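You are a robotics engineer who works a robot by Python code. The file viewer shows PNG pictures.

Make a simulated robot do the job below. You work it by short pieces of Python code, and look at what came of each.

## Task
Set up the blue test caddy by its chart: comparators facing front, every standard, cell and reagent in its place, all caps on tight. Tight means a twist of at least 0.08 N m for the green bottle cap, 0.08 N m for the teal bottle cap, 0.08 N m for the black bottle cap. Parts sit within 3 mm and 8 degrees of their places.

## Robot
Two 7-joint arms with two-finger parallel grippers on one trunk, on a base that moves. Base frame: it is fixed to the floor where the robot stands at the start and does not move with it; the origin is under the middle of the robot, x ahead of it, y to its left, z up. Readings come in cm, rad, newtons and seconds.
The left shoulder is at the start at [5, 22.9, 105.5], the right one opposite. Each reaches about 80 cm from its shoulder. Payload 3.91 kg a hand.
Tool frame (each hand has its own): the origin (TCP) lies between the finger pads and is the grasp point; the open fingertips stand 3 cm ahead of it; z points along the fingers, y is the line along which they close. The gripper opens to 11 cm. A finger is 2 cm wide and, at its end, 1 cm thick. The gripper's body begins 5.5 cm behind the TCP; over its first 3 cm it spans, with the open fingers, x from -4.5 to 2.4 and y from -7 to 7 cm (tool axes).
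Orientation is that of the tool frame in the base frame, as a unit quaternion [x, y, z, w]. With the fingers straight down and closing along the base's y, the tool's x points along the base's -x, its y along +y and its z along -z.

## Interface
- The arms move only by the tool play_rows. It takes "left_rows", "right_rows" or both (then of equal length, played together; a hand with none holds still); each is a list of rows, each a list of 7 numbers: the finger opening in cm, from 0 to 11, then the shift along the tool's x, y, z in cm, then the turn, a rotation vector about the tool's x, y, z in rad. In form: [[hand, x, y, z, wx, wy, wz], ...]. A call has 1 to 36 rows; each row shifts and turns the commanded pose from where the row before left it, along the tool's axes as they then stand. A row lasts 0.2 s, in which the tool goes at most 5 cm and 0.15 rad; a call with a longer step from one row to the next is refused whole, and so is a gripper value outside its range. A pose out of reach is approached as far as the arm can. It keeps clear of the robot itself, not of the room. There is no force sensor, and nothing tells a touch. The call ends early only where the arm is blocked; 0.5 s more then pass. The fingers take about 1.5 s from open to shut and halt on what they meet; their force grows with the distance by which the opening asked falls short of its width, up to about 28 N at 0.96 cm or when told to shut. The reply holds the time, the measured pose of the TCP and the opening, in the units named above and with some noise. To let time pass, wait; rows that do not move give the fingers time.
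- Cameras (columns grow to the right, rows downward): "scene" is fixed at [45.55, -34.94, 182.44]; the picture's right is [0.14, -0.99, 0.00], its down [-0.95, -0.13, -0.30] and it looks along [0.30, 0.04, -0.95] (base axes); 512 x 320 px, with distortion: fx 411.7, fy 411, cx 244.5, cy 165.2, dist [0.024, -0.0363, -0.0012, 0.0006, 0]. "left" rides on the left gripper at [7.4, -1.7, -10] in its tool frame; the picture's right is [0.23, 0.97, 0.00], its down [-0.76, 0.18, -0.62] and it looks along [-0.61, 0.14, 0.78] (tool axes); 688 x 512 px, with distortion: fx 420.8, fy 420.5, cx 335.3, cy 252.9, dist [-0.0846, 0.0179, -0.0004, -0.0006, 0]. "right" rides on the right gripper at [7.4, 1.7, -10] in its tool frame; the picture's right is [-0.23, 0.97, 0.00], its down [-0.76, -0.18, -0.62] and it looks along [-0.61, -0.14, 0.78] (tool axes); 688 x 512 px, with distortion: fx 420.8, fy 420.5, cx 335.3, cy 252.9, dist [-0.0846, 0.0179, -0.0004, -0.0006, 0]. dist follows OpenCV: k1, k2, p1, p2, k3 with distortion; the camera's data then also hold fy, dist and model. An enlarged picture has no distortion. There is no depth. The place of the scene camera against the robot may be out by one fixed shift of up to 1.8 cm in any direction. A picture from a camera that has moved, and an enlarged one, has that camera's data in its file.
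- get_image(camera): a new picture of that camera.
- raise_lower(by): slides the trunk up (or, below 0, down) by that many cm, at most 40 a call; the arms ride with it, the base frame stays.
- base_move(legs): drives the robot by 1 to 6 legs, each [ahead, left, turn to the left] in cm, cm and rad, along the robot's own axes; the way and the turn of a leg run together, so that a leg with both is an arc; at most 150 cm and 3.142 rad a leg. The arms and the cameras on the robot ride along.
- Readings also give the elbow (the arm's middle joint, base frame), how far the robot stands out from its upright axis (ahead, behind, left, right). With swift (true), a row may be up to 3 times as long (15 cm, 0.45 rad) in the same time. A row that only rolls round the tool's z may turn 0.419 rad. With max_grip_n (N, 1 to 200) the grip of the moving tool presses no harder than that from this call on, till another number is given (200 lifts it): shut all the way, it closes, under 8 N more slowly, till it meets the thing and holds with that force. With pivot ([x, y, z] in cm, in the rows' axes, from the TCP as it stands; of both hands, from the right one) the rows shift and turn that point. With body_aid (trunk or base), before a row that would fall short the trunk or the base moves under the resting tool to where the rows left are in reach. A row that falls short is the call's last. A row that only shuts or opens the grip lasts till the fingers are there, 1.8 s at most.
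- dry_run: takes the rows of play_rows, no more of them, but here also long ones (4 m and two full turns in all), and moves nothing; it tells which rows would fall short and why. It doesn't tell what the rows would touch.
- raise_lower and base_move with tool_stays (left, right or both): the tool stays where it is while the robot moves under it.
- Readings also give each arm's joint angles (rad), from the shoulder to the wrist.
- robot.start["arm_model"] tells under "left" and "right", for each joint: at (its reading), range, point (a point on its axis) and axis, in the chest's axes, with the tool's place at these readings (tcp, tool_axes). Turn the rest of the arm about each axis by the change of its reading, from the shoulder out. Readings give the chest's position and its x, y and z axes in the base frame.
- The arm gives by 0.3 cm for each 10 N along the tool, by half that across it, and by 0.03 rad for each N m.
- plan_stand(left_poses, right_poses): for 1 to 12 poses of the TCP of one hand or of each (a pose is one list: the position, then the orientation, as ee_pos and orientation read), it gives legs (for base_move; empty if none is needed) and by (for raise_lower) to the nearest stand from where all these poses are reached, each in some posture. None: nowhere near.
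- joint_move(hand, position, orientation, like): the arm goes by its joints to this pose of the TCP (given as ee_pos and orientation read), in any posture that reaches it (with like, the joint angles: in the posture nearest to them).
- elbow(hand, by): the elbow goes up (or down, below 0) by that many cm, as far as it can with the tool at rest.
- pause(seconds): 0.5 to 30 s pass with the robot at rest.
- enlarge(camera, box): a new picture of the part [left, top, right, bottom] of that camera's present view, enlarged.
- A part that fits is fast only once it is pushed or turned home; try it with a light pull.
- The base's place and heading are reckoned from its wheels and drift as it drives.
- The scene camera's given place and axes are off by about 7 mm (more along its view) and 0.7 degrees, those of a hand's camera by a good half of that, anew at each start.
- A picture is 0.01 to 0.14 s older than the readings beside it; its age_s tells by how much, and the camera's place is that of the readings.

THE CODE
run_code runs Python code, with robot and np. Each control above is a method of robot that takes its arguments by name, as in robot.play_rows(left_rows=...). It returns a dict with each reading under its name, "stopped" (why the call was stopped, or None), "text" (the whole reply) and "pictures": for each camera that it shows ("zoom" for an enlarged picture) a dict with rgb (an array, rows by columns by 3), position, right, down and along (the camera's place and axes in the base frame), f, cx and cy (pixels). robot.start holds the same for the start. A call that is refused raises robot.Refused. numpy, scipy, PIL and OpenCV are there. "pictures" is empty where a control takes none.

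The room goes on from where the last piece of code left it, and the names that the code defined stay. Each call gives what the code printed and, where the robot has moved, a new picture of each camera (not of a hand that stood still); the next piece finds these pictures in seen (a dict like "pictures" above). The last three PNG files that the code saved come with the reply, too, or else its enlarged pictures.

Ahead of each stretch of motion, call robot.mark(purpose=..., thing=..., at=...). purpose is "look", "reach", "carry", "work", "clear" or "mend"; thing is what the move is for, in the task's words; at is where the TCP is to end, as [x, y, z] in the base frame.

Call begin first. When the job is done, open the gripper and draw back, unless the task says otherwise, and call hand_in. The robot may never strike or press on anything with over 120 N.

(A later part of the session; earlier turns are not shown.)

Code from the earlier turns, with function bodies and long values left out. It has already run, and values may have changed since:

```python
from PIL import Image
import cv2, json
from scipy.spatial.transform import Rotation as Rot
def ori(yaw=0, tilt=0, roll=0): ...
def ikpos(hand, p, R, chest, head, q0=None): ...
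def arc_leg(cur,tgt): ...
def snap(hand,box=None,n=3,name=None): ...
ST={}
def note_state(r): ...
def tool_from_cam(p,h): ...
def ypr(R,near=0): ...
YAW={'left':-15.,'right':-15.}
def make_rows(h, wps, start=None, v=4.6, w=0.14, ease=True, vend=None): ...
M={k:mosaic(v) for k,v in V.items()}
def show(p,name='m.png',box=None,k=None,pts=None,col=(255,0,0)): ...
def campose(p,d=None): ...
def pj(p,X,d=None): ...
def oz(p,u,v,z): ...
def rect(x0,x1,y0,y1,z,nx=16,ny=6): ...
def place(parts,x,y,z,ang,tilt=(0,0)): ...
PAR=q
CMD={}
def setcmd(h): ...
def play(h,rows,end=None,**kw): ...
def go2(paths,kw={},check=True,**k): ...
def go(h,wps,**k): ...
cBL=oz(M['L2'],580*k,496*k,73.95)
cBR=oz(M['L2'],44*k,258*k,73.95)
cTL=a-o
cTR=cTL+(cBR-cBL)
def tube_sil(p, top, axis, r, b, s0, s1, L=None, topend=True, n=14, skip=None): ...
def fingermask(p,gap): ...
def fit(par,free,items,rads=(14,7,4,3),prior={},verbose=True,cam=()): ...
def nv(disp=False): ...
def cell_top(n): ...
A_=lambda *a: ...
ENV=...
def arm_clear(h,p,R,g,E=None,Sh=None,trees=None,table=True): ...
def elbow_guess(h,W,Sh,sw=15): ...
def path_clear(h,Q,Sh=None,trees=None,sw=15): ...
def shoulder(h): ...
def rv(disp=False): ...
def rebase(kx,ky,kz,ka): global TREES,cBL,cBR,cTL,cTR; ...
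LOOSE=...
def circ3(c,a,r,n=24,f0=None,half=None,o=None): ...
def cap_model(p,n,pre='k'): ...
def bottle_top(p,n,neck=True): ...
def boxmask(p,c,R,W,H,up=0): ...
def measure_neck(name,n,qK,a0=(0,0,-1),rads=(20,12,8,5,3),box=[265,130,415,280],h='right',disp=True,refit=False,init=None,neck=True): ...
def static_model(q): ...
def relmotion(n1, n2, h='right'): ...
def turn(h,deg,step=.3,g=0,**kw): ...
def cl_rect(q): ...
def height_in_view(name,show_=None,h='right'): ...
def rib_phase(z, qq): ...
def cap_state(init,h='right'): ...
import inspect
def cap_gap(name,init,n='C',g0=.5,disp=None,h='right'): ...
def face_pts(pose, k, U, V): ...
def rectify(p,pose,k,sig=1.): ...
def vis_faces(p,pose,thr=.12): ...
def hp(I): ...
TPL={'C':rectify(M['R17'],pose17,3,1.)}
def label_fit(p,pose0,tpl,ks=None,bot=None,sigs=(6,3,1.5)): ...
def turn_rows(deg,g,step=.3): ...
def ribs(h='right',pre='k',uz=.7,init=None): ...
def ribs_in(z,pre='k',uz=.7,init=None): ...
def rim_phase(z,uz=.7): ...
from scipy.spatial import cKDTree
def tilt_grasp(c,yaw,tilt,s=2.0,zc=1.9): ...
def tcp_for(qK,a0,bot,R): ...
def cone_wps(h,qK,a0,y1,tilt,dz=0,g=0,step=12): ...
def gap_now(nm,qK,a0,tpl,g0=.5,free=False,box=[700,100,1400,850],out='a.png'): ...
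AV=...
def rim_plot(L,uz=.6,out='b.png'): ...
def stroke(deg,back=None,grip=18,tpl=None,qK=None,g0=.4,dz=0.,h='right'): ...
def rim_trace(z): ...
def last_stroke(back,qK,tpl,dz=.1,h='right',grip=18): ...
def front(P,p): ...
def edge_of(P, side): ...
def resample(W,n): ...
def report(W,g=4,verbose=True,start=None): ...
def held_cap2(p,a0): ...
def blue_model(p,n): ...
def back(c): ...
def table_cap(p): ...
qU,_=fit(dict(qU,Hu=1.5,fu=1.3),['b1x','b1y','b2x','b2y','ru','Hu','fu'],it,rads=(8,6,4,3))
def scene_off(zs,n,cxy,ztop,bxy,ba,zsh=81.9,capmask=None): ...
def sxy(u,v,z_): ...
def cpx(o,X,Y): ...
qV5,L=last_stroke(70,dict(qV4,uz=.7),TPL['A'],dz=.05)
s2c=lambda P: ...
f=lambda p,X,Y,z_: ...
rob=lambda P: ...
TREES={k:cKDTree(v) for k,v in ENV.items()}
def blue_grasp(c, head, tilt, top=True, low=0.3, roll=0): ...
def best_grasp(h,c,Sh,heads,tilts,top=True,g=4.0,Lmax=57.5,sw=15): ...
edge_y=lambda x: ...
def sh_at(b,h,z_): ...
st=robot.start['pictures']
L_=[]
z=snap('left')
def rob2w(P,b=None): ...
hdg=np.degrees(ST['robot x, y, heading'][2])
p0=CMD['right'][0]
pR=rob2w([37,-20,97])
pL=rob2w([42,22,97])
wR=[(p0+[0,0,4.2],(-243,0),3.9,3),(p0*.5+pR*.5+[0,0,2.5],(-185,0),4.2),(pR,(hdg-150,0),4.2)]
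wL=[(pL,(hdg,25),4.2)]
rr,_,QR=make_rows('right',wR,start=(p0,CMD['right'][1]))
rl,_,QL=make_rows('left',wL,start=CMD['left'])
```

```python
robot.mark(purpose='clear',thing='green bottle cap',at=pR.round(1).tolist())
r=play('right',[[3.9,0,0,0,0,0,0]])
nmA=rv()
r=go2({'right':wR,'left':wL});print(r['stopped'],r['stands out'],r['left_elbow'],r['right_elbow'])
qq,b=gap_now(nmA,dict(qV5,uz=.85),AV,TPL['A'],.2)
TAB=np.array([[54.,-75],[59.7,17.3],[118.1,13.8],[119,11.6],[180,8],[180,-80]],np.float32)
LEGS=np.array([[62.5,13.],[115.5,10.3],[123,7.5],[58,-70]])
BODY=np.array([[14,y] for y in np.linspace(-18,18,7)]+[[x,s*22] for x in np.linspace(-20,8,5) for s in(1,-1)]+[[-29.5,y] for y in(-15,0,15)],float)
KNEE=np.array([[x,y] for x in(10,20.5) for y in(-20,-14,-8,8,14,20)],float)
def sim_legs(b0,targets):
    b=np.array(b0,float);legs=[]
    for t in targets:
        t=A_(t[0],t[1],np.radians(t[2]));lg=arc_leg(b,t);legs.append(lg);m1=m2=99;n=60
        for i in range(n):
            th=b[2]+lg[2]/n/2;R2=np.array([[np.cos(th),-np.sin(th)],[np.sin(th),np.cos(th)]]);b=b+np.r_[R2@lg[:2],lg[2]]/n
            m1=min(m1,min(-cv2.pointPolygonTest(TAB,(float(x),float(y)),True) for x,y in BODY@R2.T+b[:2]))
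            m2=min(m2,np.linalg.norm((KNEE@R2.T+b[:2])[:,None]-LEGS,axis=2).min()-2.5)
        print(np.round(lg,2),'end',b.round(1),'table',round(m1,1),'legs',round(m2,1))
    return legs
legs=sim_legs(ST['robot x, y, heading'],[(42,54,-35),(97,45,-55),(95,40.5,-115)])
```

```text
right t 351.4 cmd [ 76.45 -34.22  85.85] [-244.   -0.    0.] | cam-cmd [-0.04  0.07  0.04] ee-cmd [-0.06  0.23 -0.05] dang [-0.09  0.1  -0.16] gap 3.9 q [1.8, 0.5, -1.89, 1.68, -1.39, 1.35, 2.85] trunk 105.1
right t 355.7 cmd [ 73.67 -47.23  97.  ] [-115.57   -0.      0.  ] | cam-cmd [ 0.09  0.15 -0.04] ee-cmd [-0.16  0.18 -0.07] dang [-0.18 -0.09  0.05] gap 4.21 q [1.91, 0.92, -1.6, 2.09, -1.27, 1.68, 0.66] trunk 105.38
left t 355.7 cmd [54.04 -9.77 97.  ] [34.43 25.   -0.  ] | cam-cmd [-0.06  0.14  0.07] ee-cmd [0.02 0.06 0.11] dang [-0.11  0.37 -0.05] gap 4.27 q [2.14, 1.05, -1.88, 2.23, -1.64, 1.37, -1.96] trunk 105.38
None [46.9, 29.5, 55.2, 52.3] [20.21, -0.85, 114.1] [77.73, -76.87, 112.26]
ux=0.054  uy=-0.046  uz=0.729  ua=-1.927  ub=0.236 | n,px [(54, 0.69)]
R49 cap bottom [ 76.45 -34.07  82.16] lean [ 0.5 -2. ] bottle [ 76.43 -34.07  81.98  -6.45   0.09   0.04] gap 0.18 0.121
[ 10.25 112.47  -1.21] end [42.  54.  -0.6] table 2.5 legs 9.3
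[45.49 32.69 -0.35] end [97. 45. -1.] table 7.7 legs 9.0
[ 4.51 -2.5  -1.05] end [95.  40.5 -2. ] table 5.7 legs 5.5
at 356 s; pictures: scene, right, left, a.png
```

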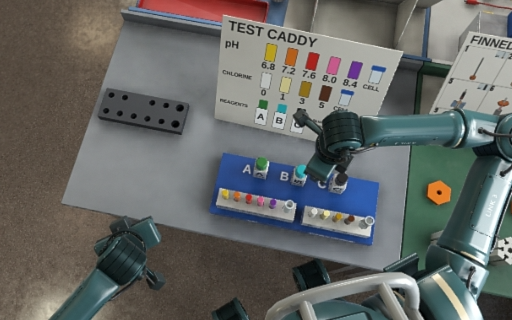

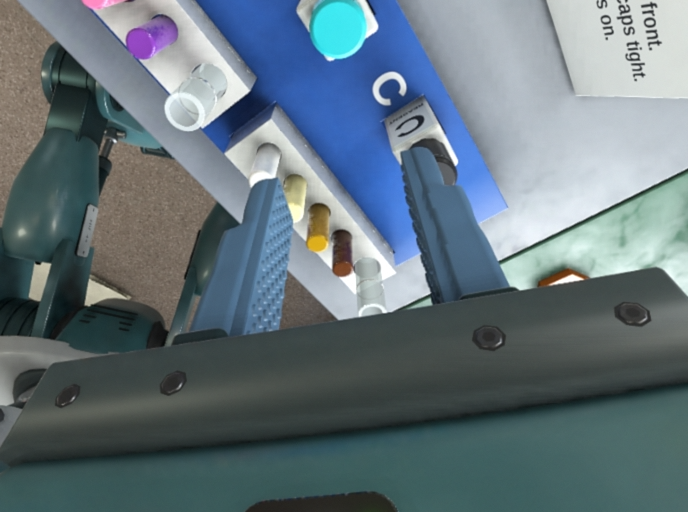

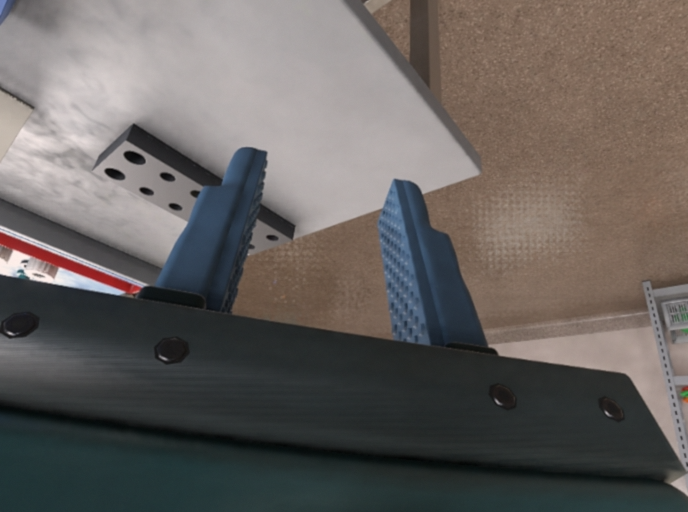

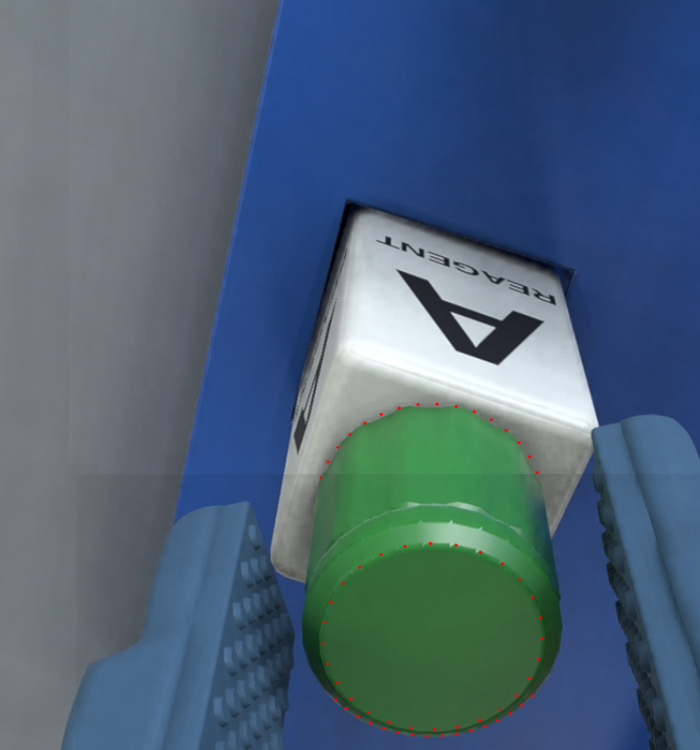

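```python
nR0=rv();nL0=nv();print(nR0,nL0)
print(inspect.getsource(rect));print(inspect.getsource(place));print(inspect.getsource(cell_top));print(cBL,cBR,cTL,cTR)
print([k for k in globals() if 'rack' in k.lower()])
p=M[nL0];show(p,'a.png',None,.55,[(pj(p,front(ENV['rack'][::7],p)),(255,0,0)),(pj(p,front(ENV['chart'][::5],p)),(0,200,0))])
show(M[nR0],'b.png',None,.55)
```

```text
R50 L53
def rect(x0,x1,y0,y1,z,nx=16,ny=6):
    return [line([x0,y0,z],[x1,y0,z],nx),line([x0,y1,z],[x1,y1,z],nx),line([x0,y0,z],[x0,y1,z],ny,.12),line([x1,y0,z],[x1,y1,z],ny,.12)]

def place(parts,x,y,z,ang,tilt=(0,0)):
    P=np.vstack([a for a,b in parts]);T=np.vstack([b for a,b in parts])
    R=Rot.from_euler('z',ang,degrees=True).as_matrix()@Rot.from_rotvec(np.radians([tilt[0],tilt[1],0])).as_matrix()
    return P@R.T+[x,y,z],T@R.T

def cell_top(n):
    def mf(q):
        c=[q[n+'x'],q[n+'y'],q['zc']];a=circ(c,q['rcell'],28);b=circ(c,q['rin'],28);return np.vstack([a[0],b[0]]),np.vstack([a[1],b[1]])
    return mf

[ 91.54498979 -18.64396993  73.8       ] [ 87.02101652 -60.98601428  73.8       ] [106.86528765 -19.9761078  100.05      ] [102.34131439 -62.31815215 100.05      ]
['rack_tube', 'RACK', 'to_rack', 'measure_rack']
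at 356 s; pictures: a.png, b.png
```

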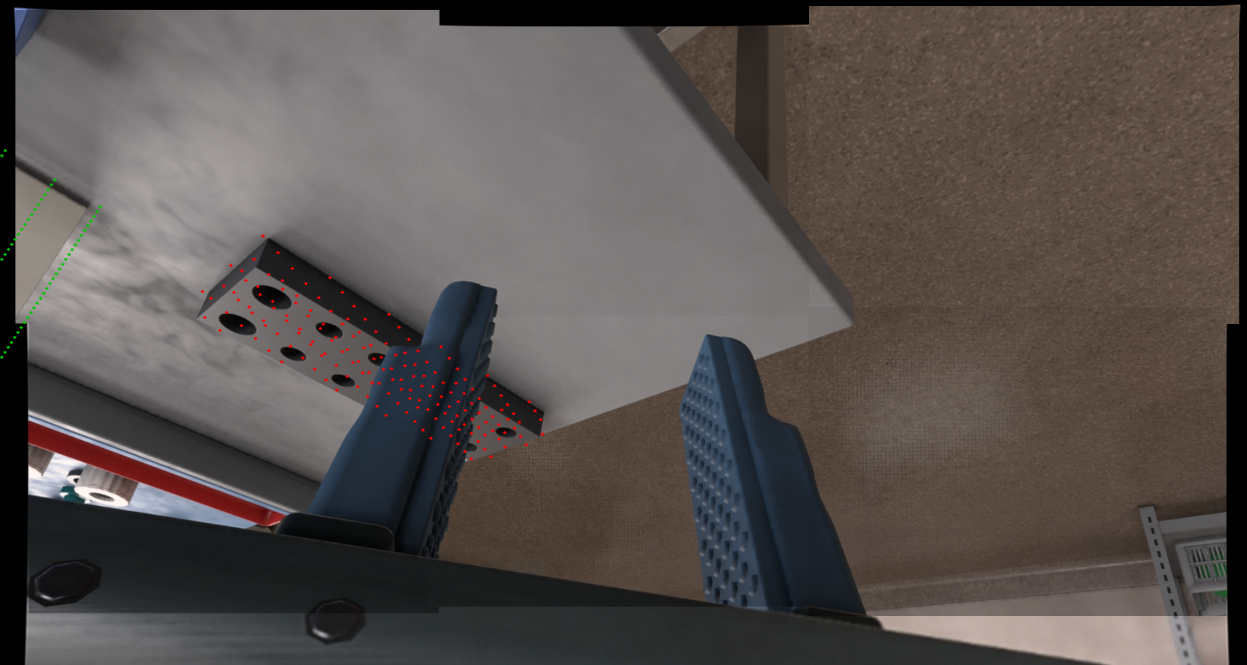

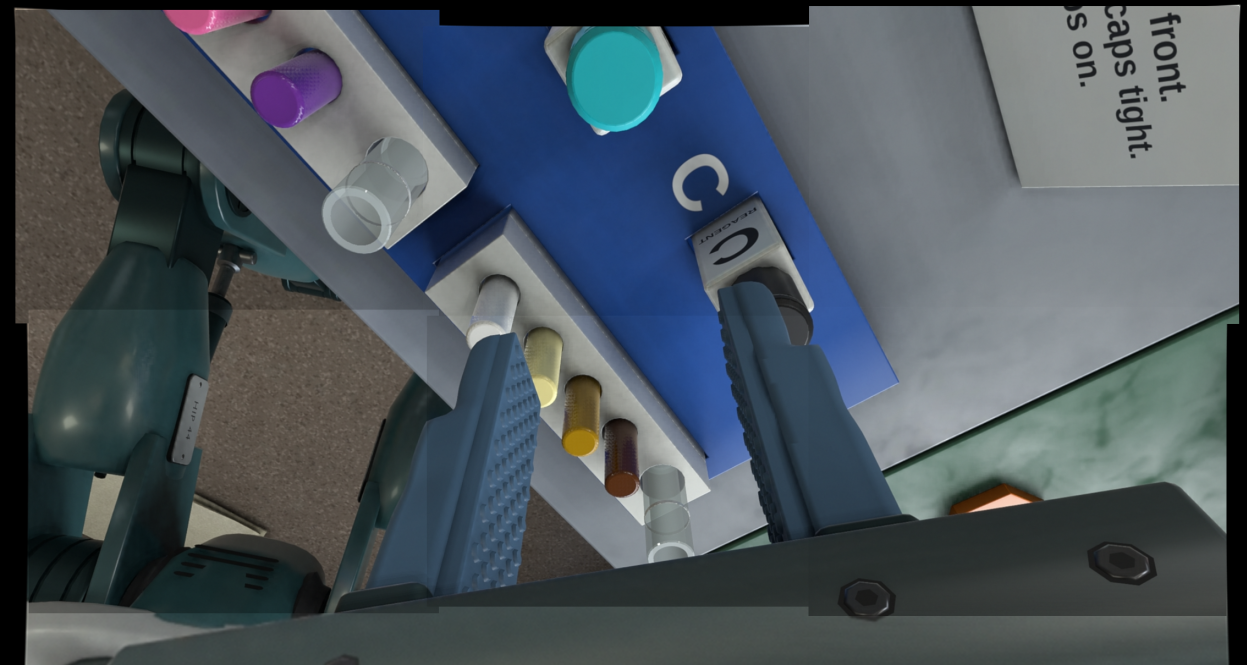

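```python
S1=(97,45,-55)
pgB1,_=blue_grasp(LOOSE['blue1'],-85,25,False)
robot.mark(purpose='reach',thing='cell cap',at=pgB1.round(1).tolist())
def after_base(r,dh):
    note_state(r)
    for h in('left','right'):
        r_=robot.get_image(camera=h);note_state(r_);setcmd(h);YAW[h]=ypr(CMD[h][1],YAW[h]+dh)[0]
    print(r['stopped'],r['clock'],r['robot x, y, heading'],r['chest position'],{h:(CMD[h][0].round(1),round(YAW[h],1)) for h in CMD})
r=robot.base_move(legs=[legs[0]]);after_base(r,np.degrees(legs[0][2]))
print(r['text'][:300])
nl=nv(True);nr=rv(True)
```

```text
None 365.8 [42.04, 52.55, -0.605] [42.07, 52.61, 105.44] {'left': (array([89.6, 47. , 97. ]), np.float64(-34.9)), 'right': (array([61.7, 15.4, 97. ]), np.float64(-184.9))}
clock: 365.8
left_ee_pos: [89.63, 47.0, 97.0]
left_orientation: [0.292, 0.931, -0.066, 0.208]
left_finger_gap: 4.27
left_joint angles: [2.145, 1.051, -1.885, 2.232, -1.641, 1.372, -1.963]
left_elbow: [86.06, 81.52, 114.09]
right_ee_pos: [61.65, 15.37, 97.01]
right_orientation: [0.999, -0.043, 0.002,
at 366 s; pictures: scene, right, left, L54.png, R51.png
```

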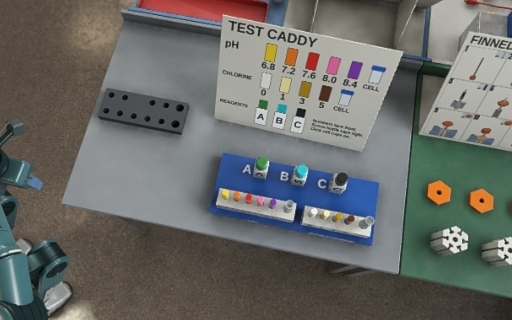

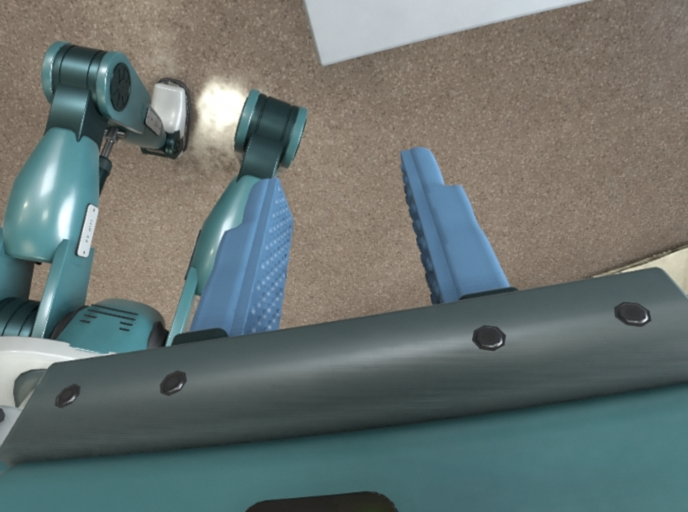

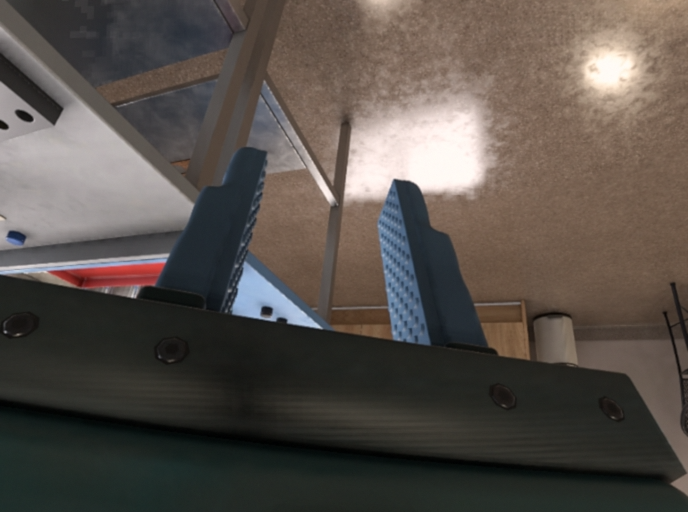

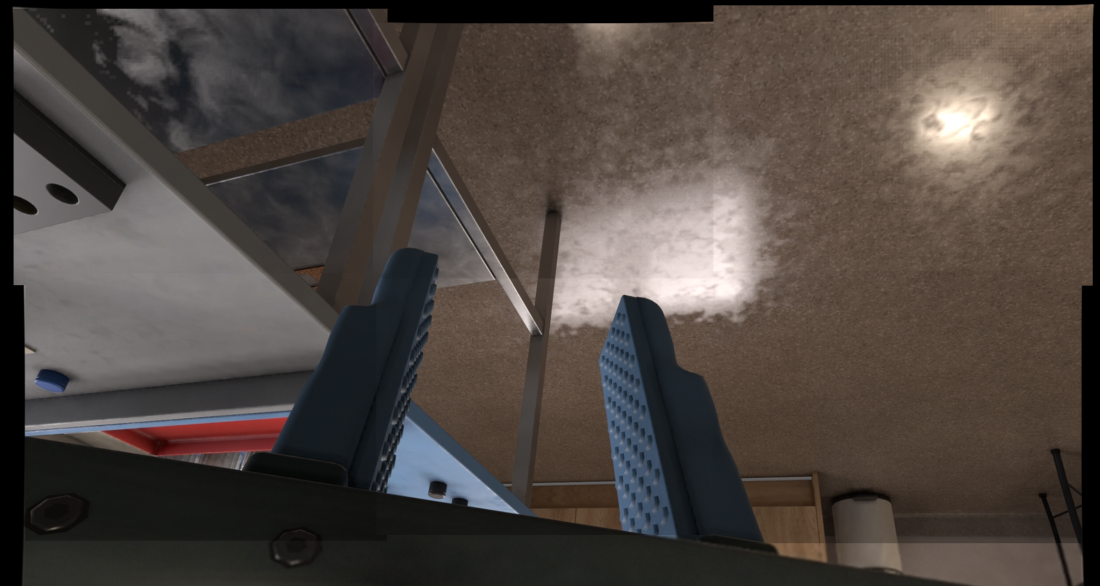

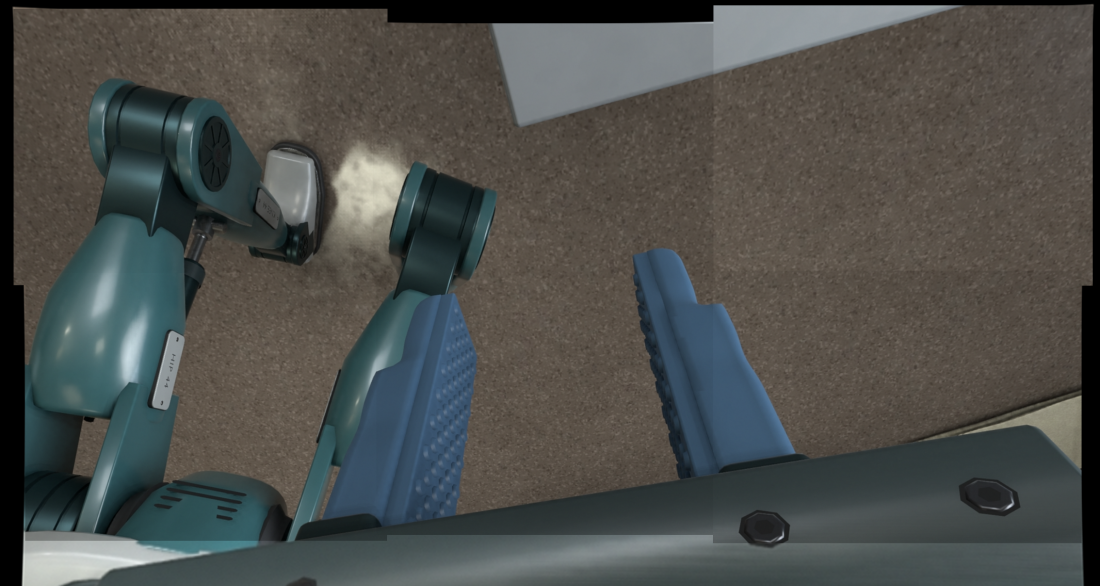

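```python
pr,pl=M[nr],M[nl];kk=1100/pr['rgb'].shape[1];kl=1100/pl['rgb'].shape[1]
R_=lambda X,Y,z_:oz(pr,X/kk,Y/kk,z_).round(1);L_=lambda X,Y,z_:oz(pl,X/kl,Y/kl,z_).round(1)
print('corner',R_(519,125,73.8),'front edge',R_(950,8,73.8),'left edge',R_(493,24,73.8))
print('left edge L',L_(15,40,73.8),L_(150,172,73.8),L_(330,343,73.8),'rack corner',L_(111,210,77.5),L_(125,186,73.8),'blue1',L_(53,377,74.2))
print('blue leg foot',L_(554,210,0),'blue edge',L_(412,402,73.8),L_(530,512,73.8))
p=M[nL0];print('before: corner',oz(p,853/.55,325/.55,73.8).round(1),'edge',oz(p,545/.55,432/.55,73.8).round(1),'front',oz(p,622/.55,27/.55,73.8).round(1),'rack',oz(p,541/.55,436/.55,77.5).round(1),oz(p,543/.55,412/.55,73.8).round(1))
```

```text
corner [61.7 16.7 73.8] front edge [60.3 -3.9 73.8] left edge [66.3 16.4 73.8]
left edge L [86.2 16.  73.8] [95.1 14.7 73.8] [115.7  12.3  73.8] rack corner [94.5 14.  77.5] [95.4 11.7 73.8] blue1 [112.7 -25.5  74.2]
blue leg foot [173.7   4.9   0. ] blue edge [128.2  13.2  73.8] [167.2  10.2  73.8]
before: corner [61.5 18.  73.8] edge [89.6 16.  73.8] front [59.8 -5.7 73.8] rack [84.8 12.1 77.5] [87.  13.5 73.8]
at 366 s; pictures: none, as the robot has not moved
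```

```python
def rebase_by(d,da=0,about=(110,-25,0)):
    global TAB,LEGS
    Rz=Rot.from_euler('z',da,degrees=True).as_matrix();c=Rz@(A_(PAR['kx'],PAR['ky'],0)-about)+about+np.r_[d[:2],0]
    f,_=rebase(c[0],c[1],PAR['kz']+(d[2] if len(d)>2 else 0),PAR['ka']+da)
    TAB=f(np.c_[TAB,np.zeros(len(TAB))])[:,:2].astype(np.float32);LEGS=f(np.c_[LEGS,np.zeros(len(LEGS))])[:,:2]
TAB=TAB+np.float32([0,.7]);LEGS=LEGS+[1.,.7]
rebase_by((0,-1.2))
legs=sim_legs(ST['robot x, y, heading'],[(97,44,-55)])
r=robot.base_move(legs=legs);after_base(r,np.degrees(legs[0][2]))
nl=nv(True);nr=rv(True)
```

```text
[45.24 32.86 -0.35] end [97. 44. -1.] table 7.2 legs 8.1
None 369.3 [96.96, 42.94, -0.97] [96.85, 42.97, 105.21] {'left': (array([139.2,  20.9,  96.9]), np.float64(-55.5)), 'right': (array([102. ,   1.2,  97. ]), np.float64(-205.6))}
at 369 s; pictures: scene, right, left, L55.png, R52.png
```

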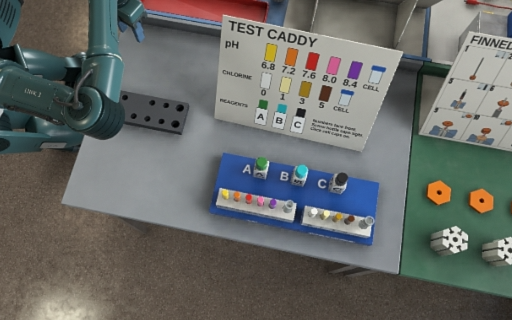

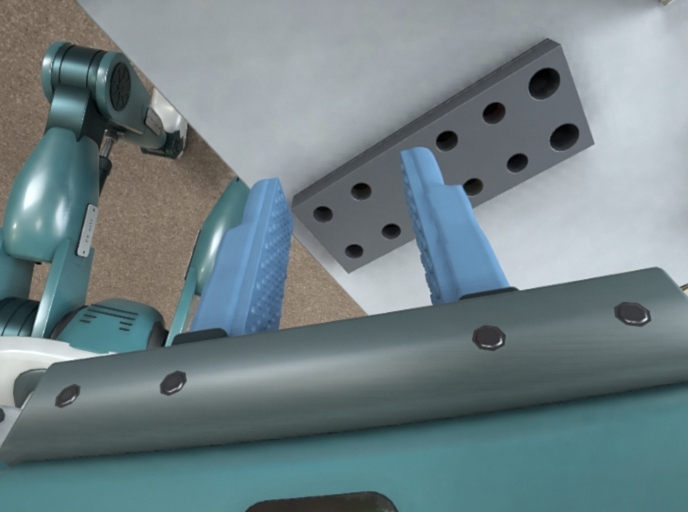

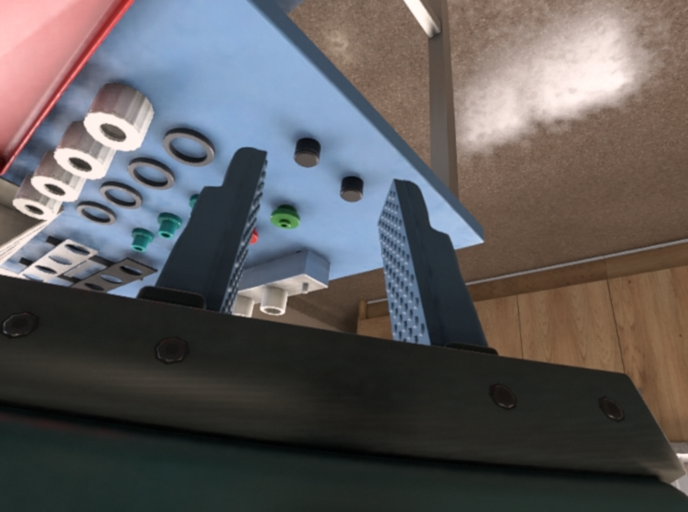

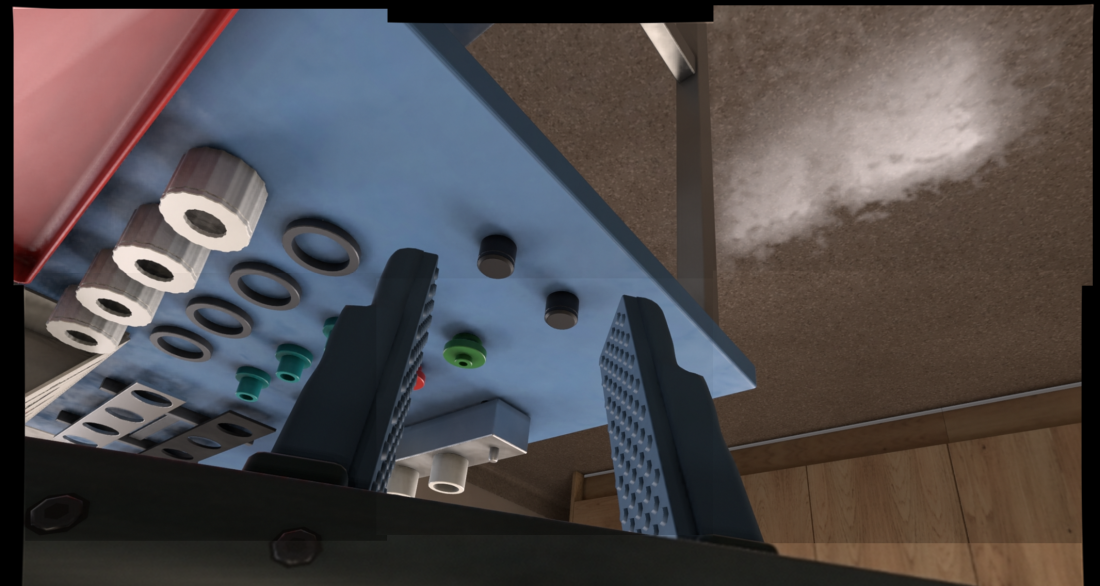

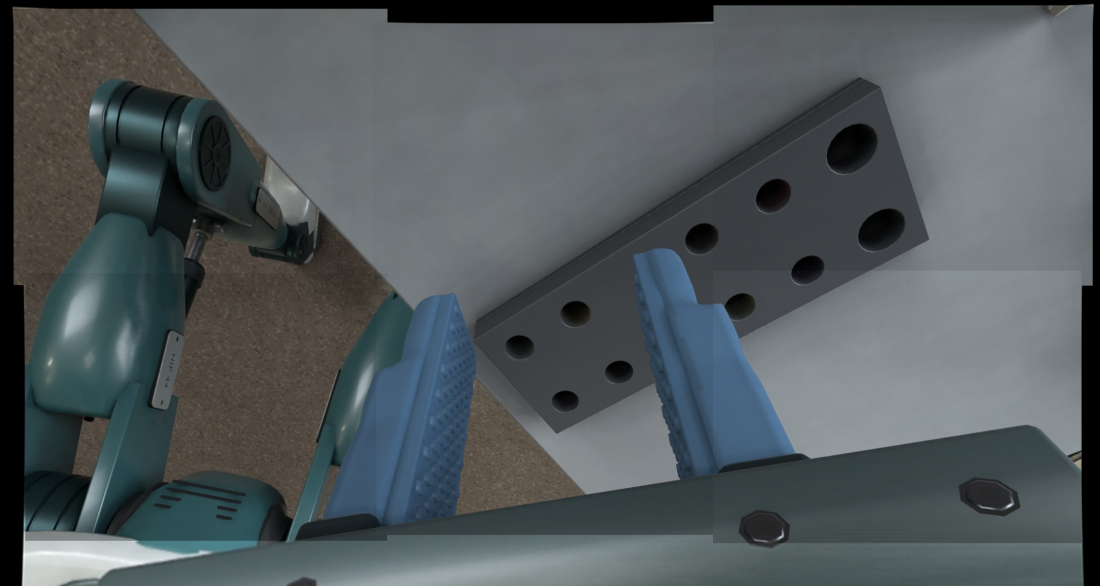

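```python
pr=M[nr];R_=lambda X,Y,z_:oz(pr,X/kk,Y/kk,z_).round(2)
print('bottom',R_(861,78,73.8),[R_(879,86,z_) for z_ in(76.5,77,77.5)])
p=M[nL0];B_=lambda X,Y,z_:(oz(p,X/.55,Y/.55,z_)-[0,1.2,0]).round(2)
print('before bottom',B_(268,238,73.8),[B_(259,267,z_) for z_ in(76.5,77,77.5)])
for z_ in(76.6,):
    A1=np.array([R_(*uv,z_) for uv in[(879,86),(929,239),(556,433),(474,341)]]);B1=np.array([B_(*uv,z_) for uv in[(198,317),(259,267),(541,436),(469,460)]]);print(A1,B1,A1-B1)
print('edge',R_(137,10,73.8),R_(585,493,73.8),'foot corner',R_(1052,14,74.05),cBL)
show(pr,'a.png',[1900,0,2267,250],2.5,[(pj(pr,front(ENV['chart'],pr)),(255,0,0))])
zs=snap('scene',[60,0,260,160]);show(zs,'b.png',None,2.)
```

```text
bottom [ 93.51 -12.07  73.8 ] [array([ 93.86, -11.89,  76.5 ]), array([ 94.09, -11.75,  77.  ]), array([ 94.32, -11.61,  77.5 ])]
before bottom [ 85.34 -11.75  73.8 ] [array([ 84.64, -11.7 ,  76.5 ]), array([ 83.91, -11.82,  77.  ]), array([ 83.17, -11.94,  77.5 ])]
[[ 93.9  -11.86  76.6 ]
 [ 84.98 -11.33  76.6 ]
 [ 86.59  12.3   76.6 ]
 [ 95.32  11.69  76.6 ]] [[ 93.19 -12.45  76.6 ]
 [ 84.49 -11.72  76.6 ]
 [ 86.15  11.89  76.6 ]
 [ 95.19  11.15  76.6 ]] [[0.71 0.59 0.  ]
 [0.49 0.39 0.  ]
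 [0.44 0.41 0.  ]
 [0.13 0.54 0.  ]]
edge [117.25  13.05  73.8 ] [78.25 15.75 73.8 ] foot corner [ 90.72 -19.88  74.05] [ 91.54498979 -19.84396993  73.8       ]
at 369 s; pictures: a.png, b.png
```

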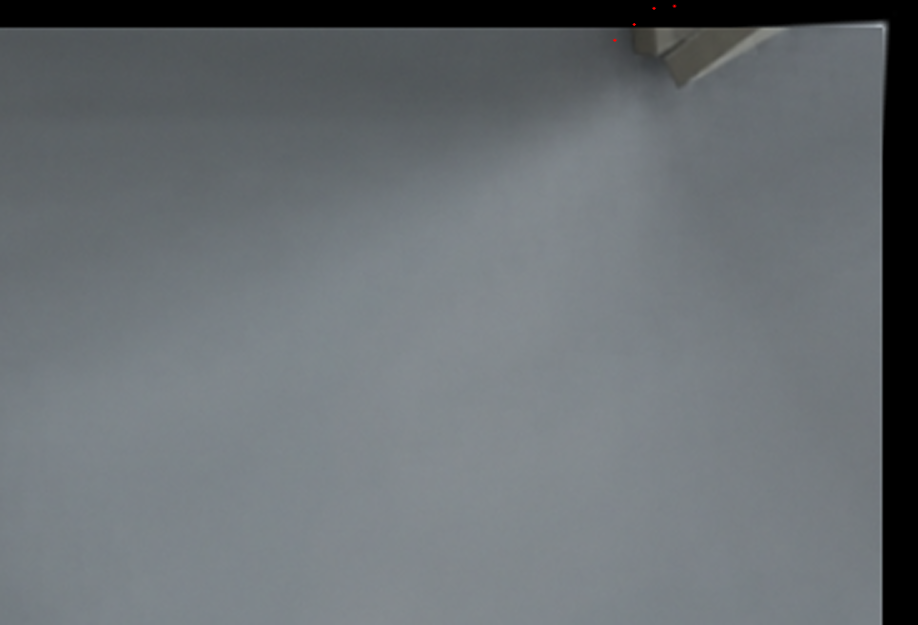

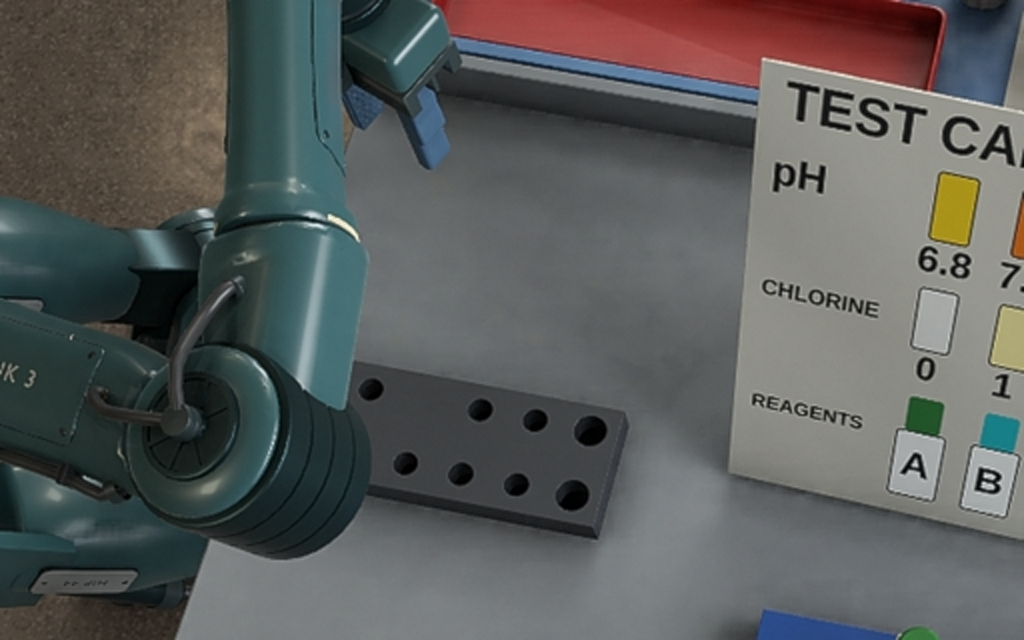

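```python
rebase_by((.1,.35));T0={k:TREES[k] for k in ['chart','chart3','rim','rack','tray']}
Sh=shoulder('right');print(Sh)
for o in best_grasp('right',LOOSE['blue1'],Sh,range(-110,-49,5),range(15,41,5),False,Lmax=57.)[:8]: print(o)
for hd_,t in[(-80,25),(-75,30),(-85,25),(-80,30)]:
    p_,R=blue_grasp(LOOSE['blue1'],hd_,t,False);E,L=elbow_guess('right',p_-19*R[:,2],Sh)
    print(hd_,t,p_.round(2),round(L,1),arm_clear('right',p_,R,4.2,E,Sh,T0),ikpos('right',p_,R,ST['chest position'],-.97,np.r_[1.4,1,-1.6,1,-1.1,.9,-1.5])[1].round(2))
```

```text
[ 80.79516  25.89247 105.2115 ]
(3.0, -60, 40, np.float64(49.0), {'chart': (3.3, 'wrist'), 'rim': (1.5, 'tip'), 'tray': (3.7, 'body')})
(2.8, -65, 35, np.float64(50.2), {'chart': (3.2, 'wrist'), 'rim': (1.3, 'finger'), 'tray': (3.1, 'body')})
(2.9, -65, 40, np.float64(49.1), {'chart': (3.9, 'finger'), 'rim': (1.4, 'tip'), 'tray': (3.2, 'body')})
(2.6, -70, 30, np.float64(51.8), {'chart': (3.0, 'wrist'), 'rim': (1.1, 'finger'), 'tray': (2.6, 'body')})
(2.7, -70, 35, np.float64(50.5), {'rim': (1.2, 'finger'), 'tray': (2.7, 'body')})
(2.8, -70, 40, np.float64(49.3), {'rim': (1.3, 'finger'), 'tray': (2.8, 'body')})
(2.2, -75, 25, np.float64(53.4), {'chart': (2.7, 'fore'), 'rim': (1.0, 'finger'), 'tray': (2.2, 'body')})
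(2.2, -70, 25, np.float64(53.2), {'chart': (2.2, 'wrist'), 'rim': (1.1, 'finger'), 'tray': (2.6, 'body')})
-80 25 [113.14 -24.54  77.1 ] 53.7 {'chart': (3.0, 'fore'), 'chart3': (15.2, 'tip'), 'rim': (0.8, 'finger'), 'rack': (17.5, 'body'), 'tray': (1.8, 'body'), 'table': (7.2, 'body')} [ 1.57  0.49 -1.97  1.13 -1.83  1.02 -1.92]
-75 30 [113.03 -24.32  77.06] 52.0 {'chart': (3.8, 'wrist'), 'chart3': (15.4, 'tip'), 'rim': (0.9, 'finger'), 'rack': (16.8, 'body'), 'tray': (2.2, 'body'), 'table': (6.4, 'cam')} [ 1.56  0.54 -1.96  1.24 -1.98  0.97 -1.88]
-85 25 [113.2  -24.53  77.1 ] 54.1 {'chart': (3.4, 'fore'), 'chart3': (15.0, 'tip'), 'rim': (0.8, 'finger'), 'rack': (17.6, 'body'), 'tray': (1.4, 'body'), 'table': (7.2, 'body')} [ 1.58  0.46 -1.99  1.1  -1.82  1.05 -1.83]
-80 30 [113.1  -24.31  77.06] 52.4 {'chart': (4.0, 'tip'), 'chart3': (15.2, 'tip'), 'rim': (0.9, 'finger'), 'rack': (17.0, 'body'), 'tray': (1.7, 'body'), 'table': (6.4, 'cam')} [ 1.57  0.51 -1.98  1.21 -1.97  1.   -1.78]
at 369 s; pictures: none, as the robot has not moved
```

```python
H1,T1=-73,28
pg1,R1=blue_grasp(LOOSE['blue1'],H1,T1,False)
hv=A_(np.cos(np.radians(H1)),np.sin(np.radians(H1)),0)
ph1=pg1-hv*3.+[0,0,4.5]+[.5,0,0]
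p0=CMD['right'][0]
wps=[(A_(108.5,-9,90.5),(-130,12),4.2),(A_(111.8,-17,85),(-88,24),4.2),(ph1,(H1,T1),4.2,3)]
rows,end,Q=make_rows('right',wps,start=CMD['right']);c=path_clear('right',Q,Sh,TREES);print(len(rows),ph1,c)
assert min(v[0] for v in c.values())>2.5
robot.mark(purpose='reach',thing='cell cap',at=pg1.round(1).tolist())
r=go('right',wps);print(r['stopped'],r['right_elbow'])
nr=rv();pr=M[nr]
show(pr,'a.png',None,.55,[(pj(pr,front(ENV['chart'][::3],pr)),(255,0,0)),(pj(pr,front(ENV['rim'][::3],pr)),(0,255,0)),(pj(pr,front(ENV['chart3'][::3],pr)),(255,255,0))])
```

```text
18 [112.65030867 -21.55307173  81.57831434] {'chart': (3.7, 'body', 17), 'rim': (2.3, 'tip', 17), 'tray': (3.0, 'finger', 17)}
Traceback (most recent call last):
  File "code198", line 8, in <module>
    assert min(v[0] for v in c.values())>2.5
           ^^^^^^^^^^^^^^^^^^^^^^^^^^^^^^^^^
AssertionError
at 369 s; pictures: none, as the robot has not moved
```

```python
robot.mark(purpose='reach',thing='cell cap',at=pg1.round(1).tolist())
r=go('right',wps);print(r['stopped'],r['right_elbow'])
nr=rv();pr=M[nr]
show(pr,'a.png',None,.55,[(pj(pr,front(ENV['chart'][::3],pr)),(255,0,0)),(pj(pr,front(ENV['rim'][::3],pr)),(0,255,0)),(pj(pr,front(ENV['chart3'][::3],pr)),(255,255,0))])
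```

```text
right t 373.4 cmd [112.65 -21.55  81.58] [-73.  28.   0.] | cam-cmd [0.14 0.09 0.07] ee-cmd [ 0.06 -0.04 -0.02] dang [-0.1  -0.12 -0.07] gap 4.21 q [1.59, 0.63, -1.82, 1.4, -1.98, 1.14, -1.92] trunk 105.21
None [81.98, -5.39, 105.18]
at 373 s; pictures: scene, right, a.png
```

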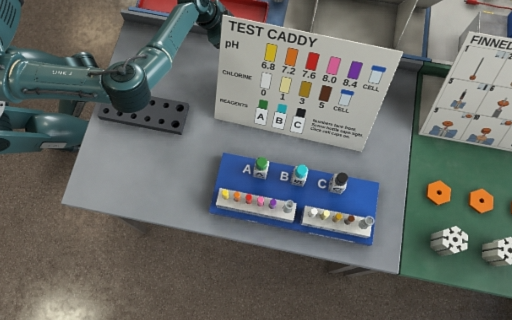

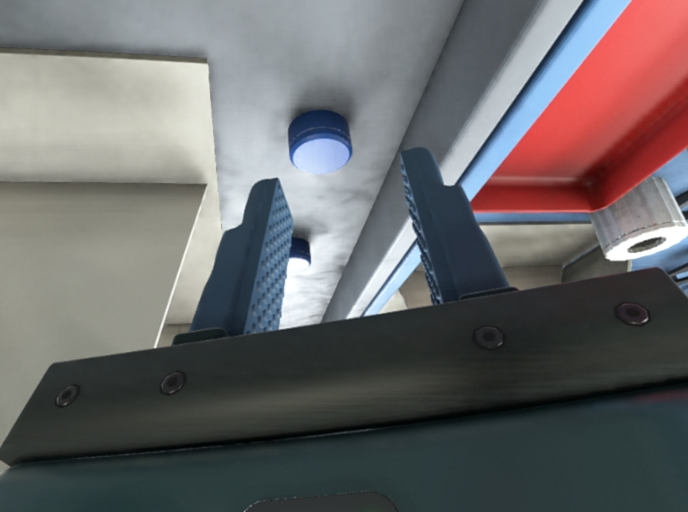

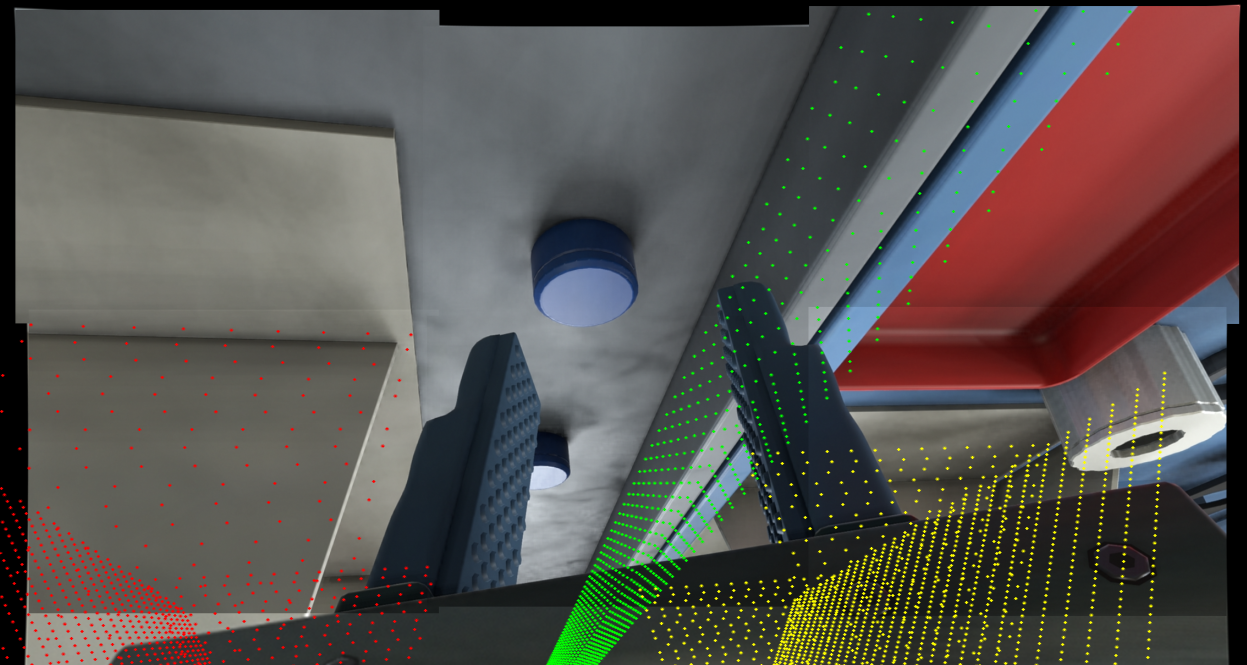

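```python
pr['mask']=fingermask(pr,4.2)
c1=oz(pr,586/.55,296/.55,75.27);c2=oz(pr,540/.55,477/.55,75.27);print(c1,c2)
zb1=snap('right',[265,85,380,200])
def blue_model(p,n,far=False):
    def mf(q):
        o=campose(p)[0];c=A_(q[n+'x'],q[n+'y'],q[n+'z']);top=c+[0,0,q['Hu']];up=A_(0,0,1.)
        parts=[circ3(top,up,q['fu'],36,o=o),circ3(c,up,q['ru'],20,np.pi,1.2,o),tube_sil(p,top,up,q['ru'],.05,.3,q['Hu']-.1,topend=False,n=8)]
        return np.vstack([x for x,_ in parts]),np.vstack([t for _,t in parts])
    return mf
q1=dict(qU,b1x=c1[0],b1y=c1[1],b1z=73.78,ru=1.42,Hu=1.52,fu=1.27)
q1,_=fit(q1,['b1x','b1y'],[(zb1,blue_model(zb1,'b1'))],rads=(24,14,8))
q1,_=fit(q1,['b1x','b1y','ru','Hu','fu'],[(zb1,blue_model(zb1,'b1'))],rads=(8,5,3))
q1.update(b2x=c2[0],b2y=c2[1],b2z=73.78);q1,_=fit(q1,['b2x','b2y'],[(pr,blue_model(pr,'b2'))],rads=(14,8,5,3))
show(zb1,'a.png',None,1.2,pj(zb1,blue_model(zb1,'b1')(q1)[0]));show(pr,'b.png',[850,700,1200,950],2.5,pj(pr,blue_model(pr,'b2')(q1)[0]))
print(LOOSE['blue1'],LOOSE['blue2'],'rim foot',oz(pr,824/.55,8/.55,73.78).round(2),oz(pr,600/.55,545/.55,73.78).round(2),'foot corner',oz(pr,394/.55,137/.55,74.08).round(2),'gusset',oz(pr,395/.55,343/.55,74.08).round(2))
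```

```text
[112.87434289 -25.66324728  75.27      ] [111.59952649 -38.1035451   75.27      ]
b1x=112.881  b1y=-25.714 | n,px [(72, 2.63)]
b1x=112.882  b1y=-25.685  ru=1.460  Hu=1.572  fu=1.279 | n,px [(72, 0.33)]
b2x=111.456  b2y=-37.972 | n,px [(32, 0.13)]
[113.25 -25.15  73.76] [111.88 -37.75  73.76] rim foot [117.42 -18.57  73.78] [115.58 -53.29  73.78] foot corner [108.46 -21.43  74.08] gusset [107.03 -29.31  74.08]
at 373 s; pictures: a.png, b.png
```

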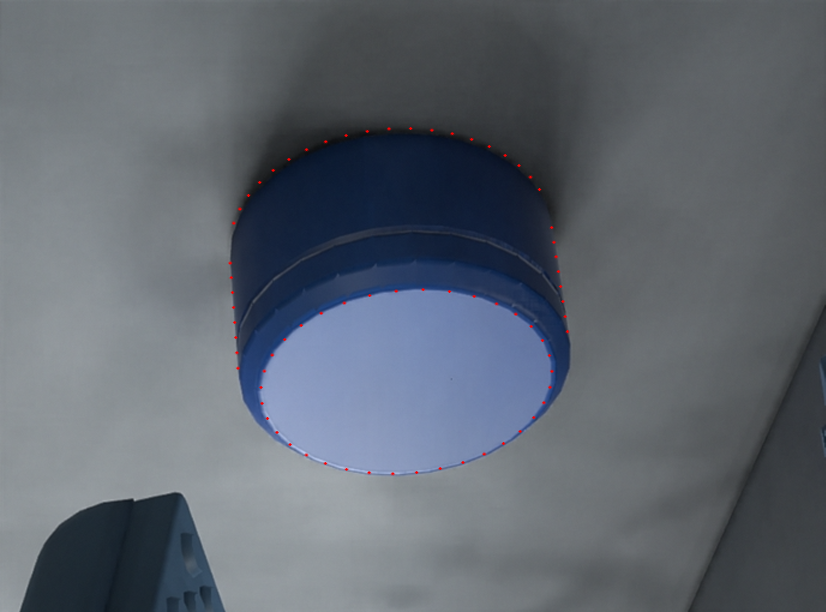

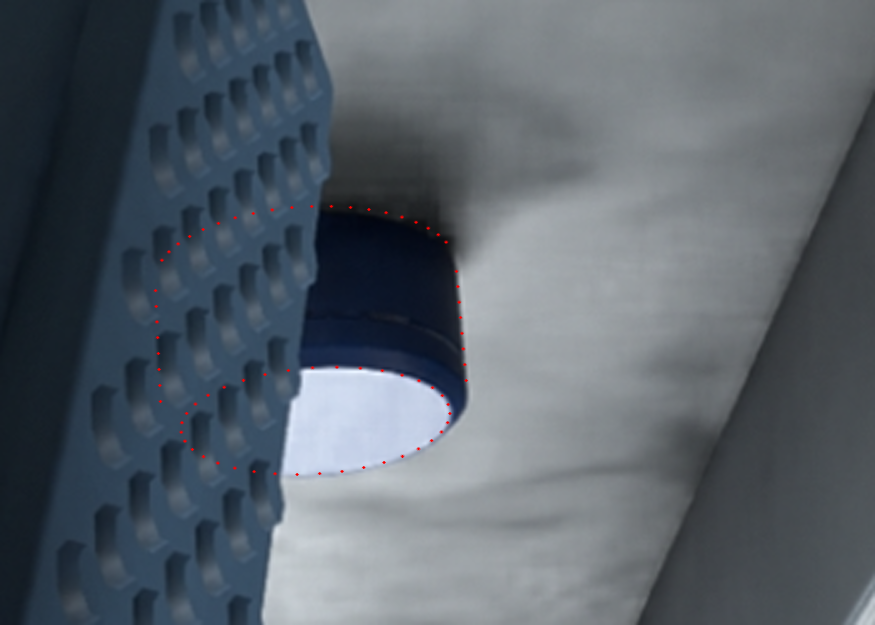

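```python
rebase_by((-.3,-.4));LOOSE['blue1']=A_(q1['b1x'],q1['b1y'],73.78);LOOSE['blue2']=A_(111.5,-38.0,73.78)
ENV['tray'][:,2]=77.5;TREES['tray']=cKDTree(ENV['tray'])
def blue_grasp(c,head,tilt,top=False,low=.3,xs=.55):
    R=ori(head,tilt);t=np.radians(tilt);drop=3*np.cos(t)+.9*np.sin(t)
    p=A_(c[0],c[1],0)-R@A_(xs,0,3.);p[2]=c[2]+low+drop;return p,R
pg1,R1=blue_grasp(LOOSE['blue1'],H1,T1,low=.35);pg1-=A_(.07,.04,0)
E,L=elbow_guess('right',pg1-19*R1[:,2],Sh);print(pg1,arm_clear('right',pg1,R1,4.2,E,Sh,{k:TREES[k] for k in T0}))
r=go('right',[(pg1-hv*.9+[0,0,1.7],(H1,T1),4.2,2.5),(pg1,(H1,T1),4.1,1.2)])
a1=A_(-np.sin(np.radians(T1)),0,-np.cos(np.radians(T1)))
BOXU=[270,105,420,235]
z=snap('right',BOXU);z['mask']=fingermask(z,4.1)
q1b,_=fit(q1,['b1x','b1y'],[(z,blue_model(z,'b1'))],rads=(30,20,12,8))
q1c,_=fit(q1b,['b1x','b1y','b1z'],[(z,blue_model(z,'b1'))],rads=(8,5,3))
q1d,_=fit(q1c,['b1x','b1y','b1z','Hu','fu'],[(z,blue_model(z,'b1'))],rads=(5,3))
tp,tR=tool_from_cam(z,'right');print('top in hand',(tR.T@(A_(q1d['b1x'],q1d['b1y'],q1d['b1z']+q1d['Hu'])-tp)).round(2),'tcp over cap base',round(tp[2]-q1d['b1z'],2))
show(z,'a.png',None,1.3,pj(z,blue_model(z,'b1')(q1d)[0]))
```

```text
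[112.5418765  -24.84271788  77.20136719] {'chart': (2.9, 'wrist'), 'chart3': (15.6, 'tip'), 'rim': (1.1, 'finger'), 'rack': (17.0, 'body'), 'tray': (2.7, 'finger'), 'table': (7.0, 'cam')}
right t 374.9 cmd [112.54 -24.84  77.2 ] [-73.  28.   0.] | cam-cmd [ 0.15  0.12 -0.17] ee-cmd [ 0.01  0.18 -0.05] dang [-0.28 -0.12 -0.03] gap 4.21 q [1.5, 0.58, -1.82, 1.21, -1.99, 1.02, -2.0] trunk 105.21
b1x=112.868  b1y=-25.680 | n,px [(72, 1.44)]
b1x=112.891  b1y=-25.809  b1z=73.684 | n,px [(72, 0.34)]
b1x=112.890  b1y=-25.801  b1z=73.691  Hu=1.570  fu=1.277 | n,px [(72, 0.31)]
top in hand [-0.13 -0.12  2.08] tcp over cap base 3.34
at 375 s; pictures: scene, right, a.png
```

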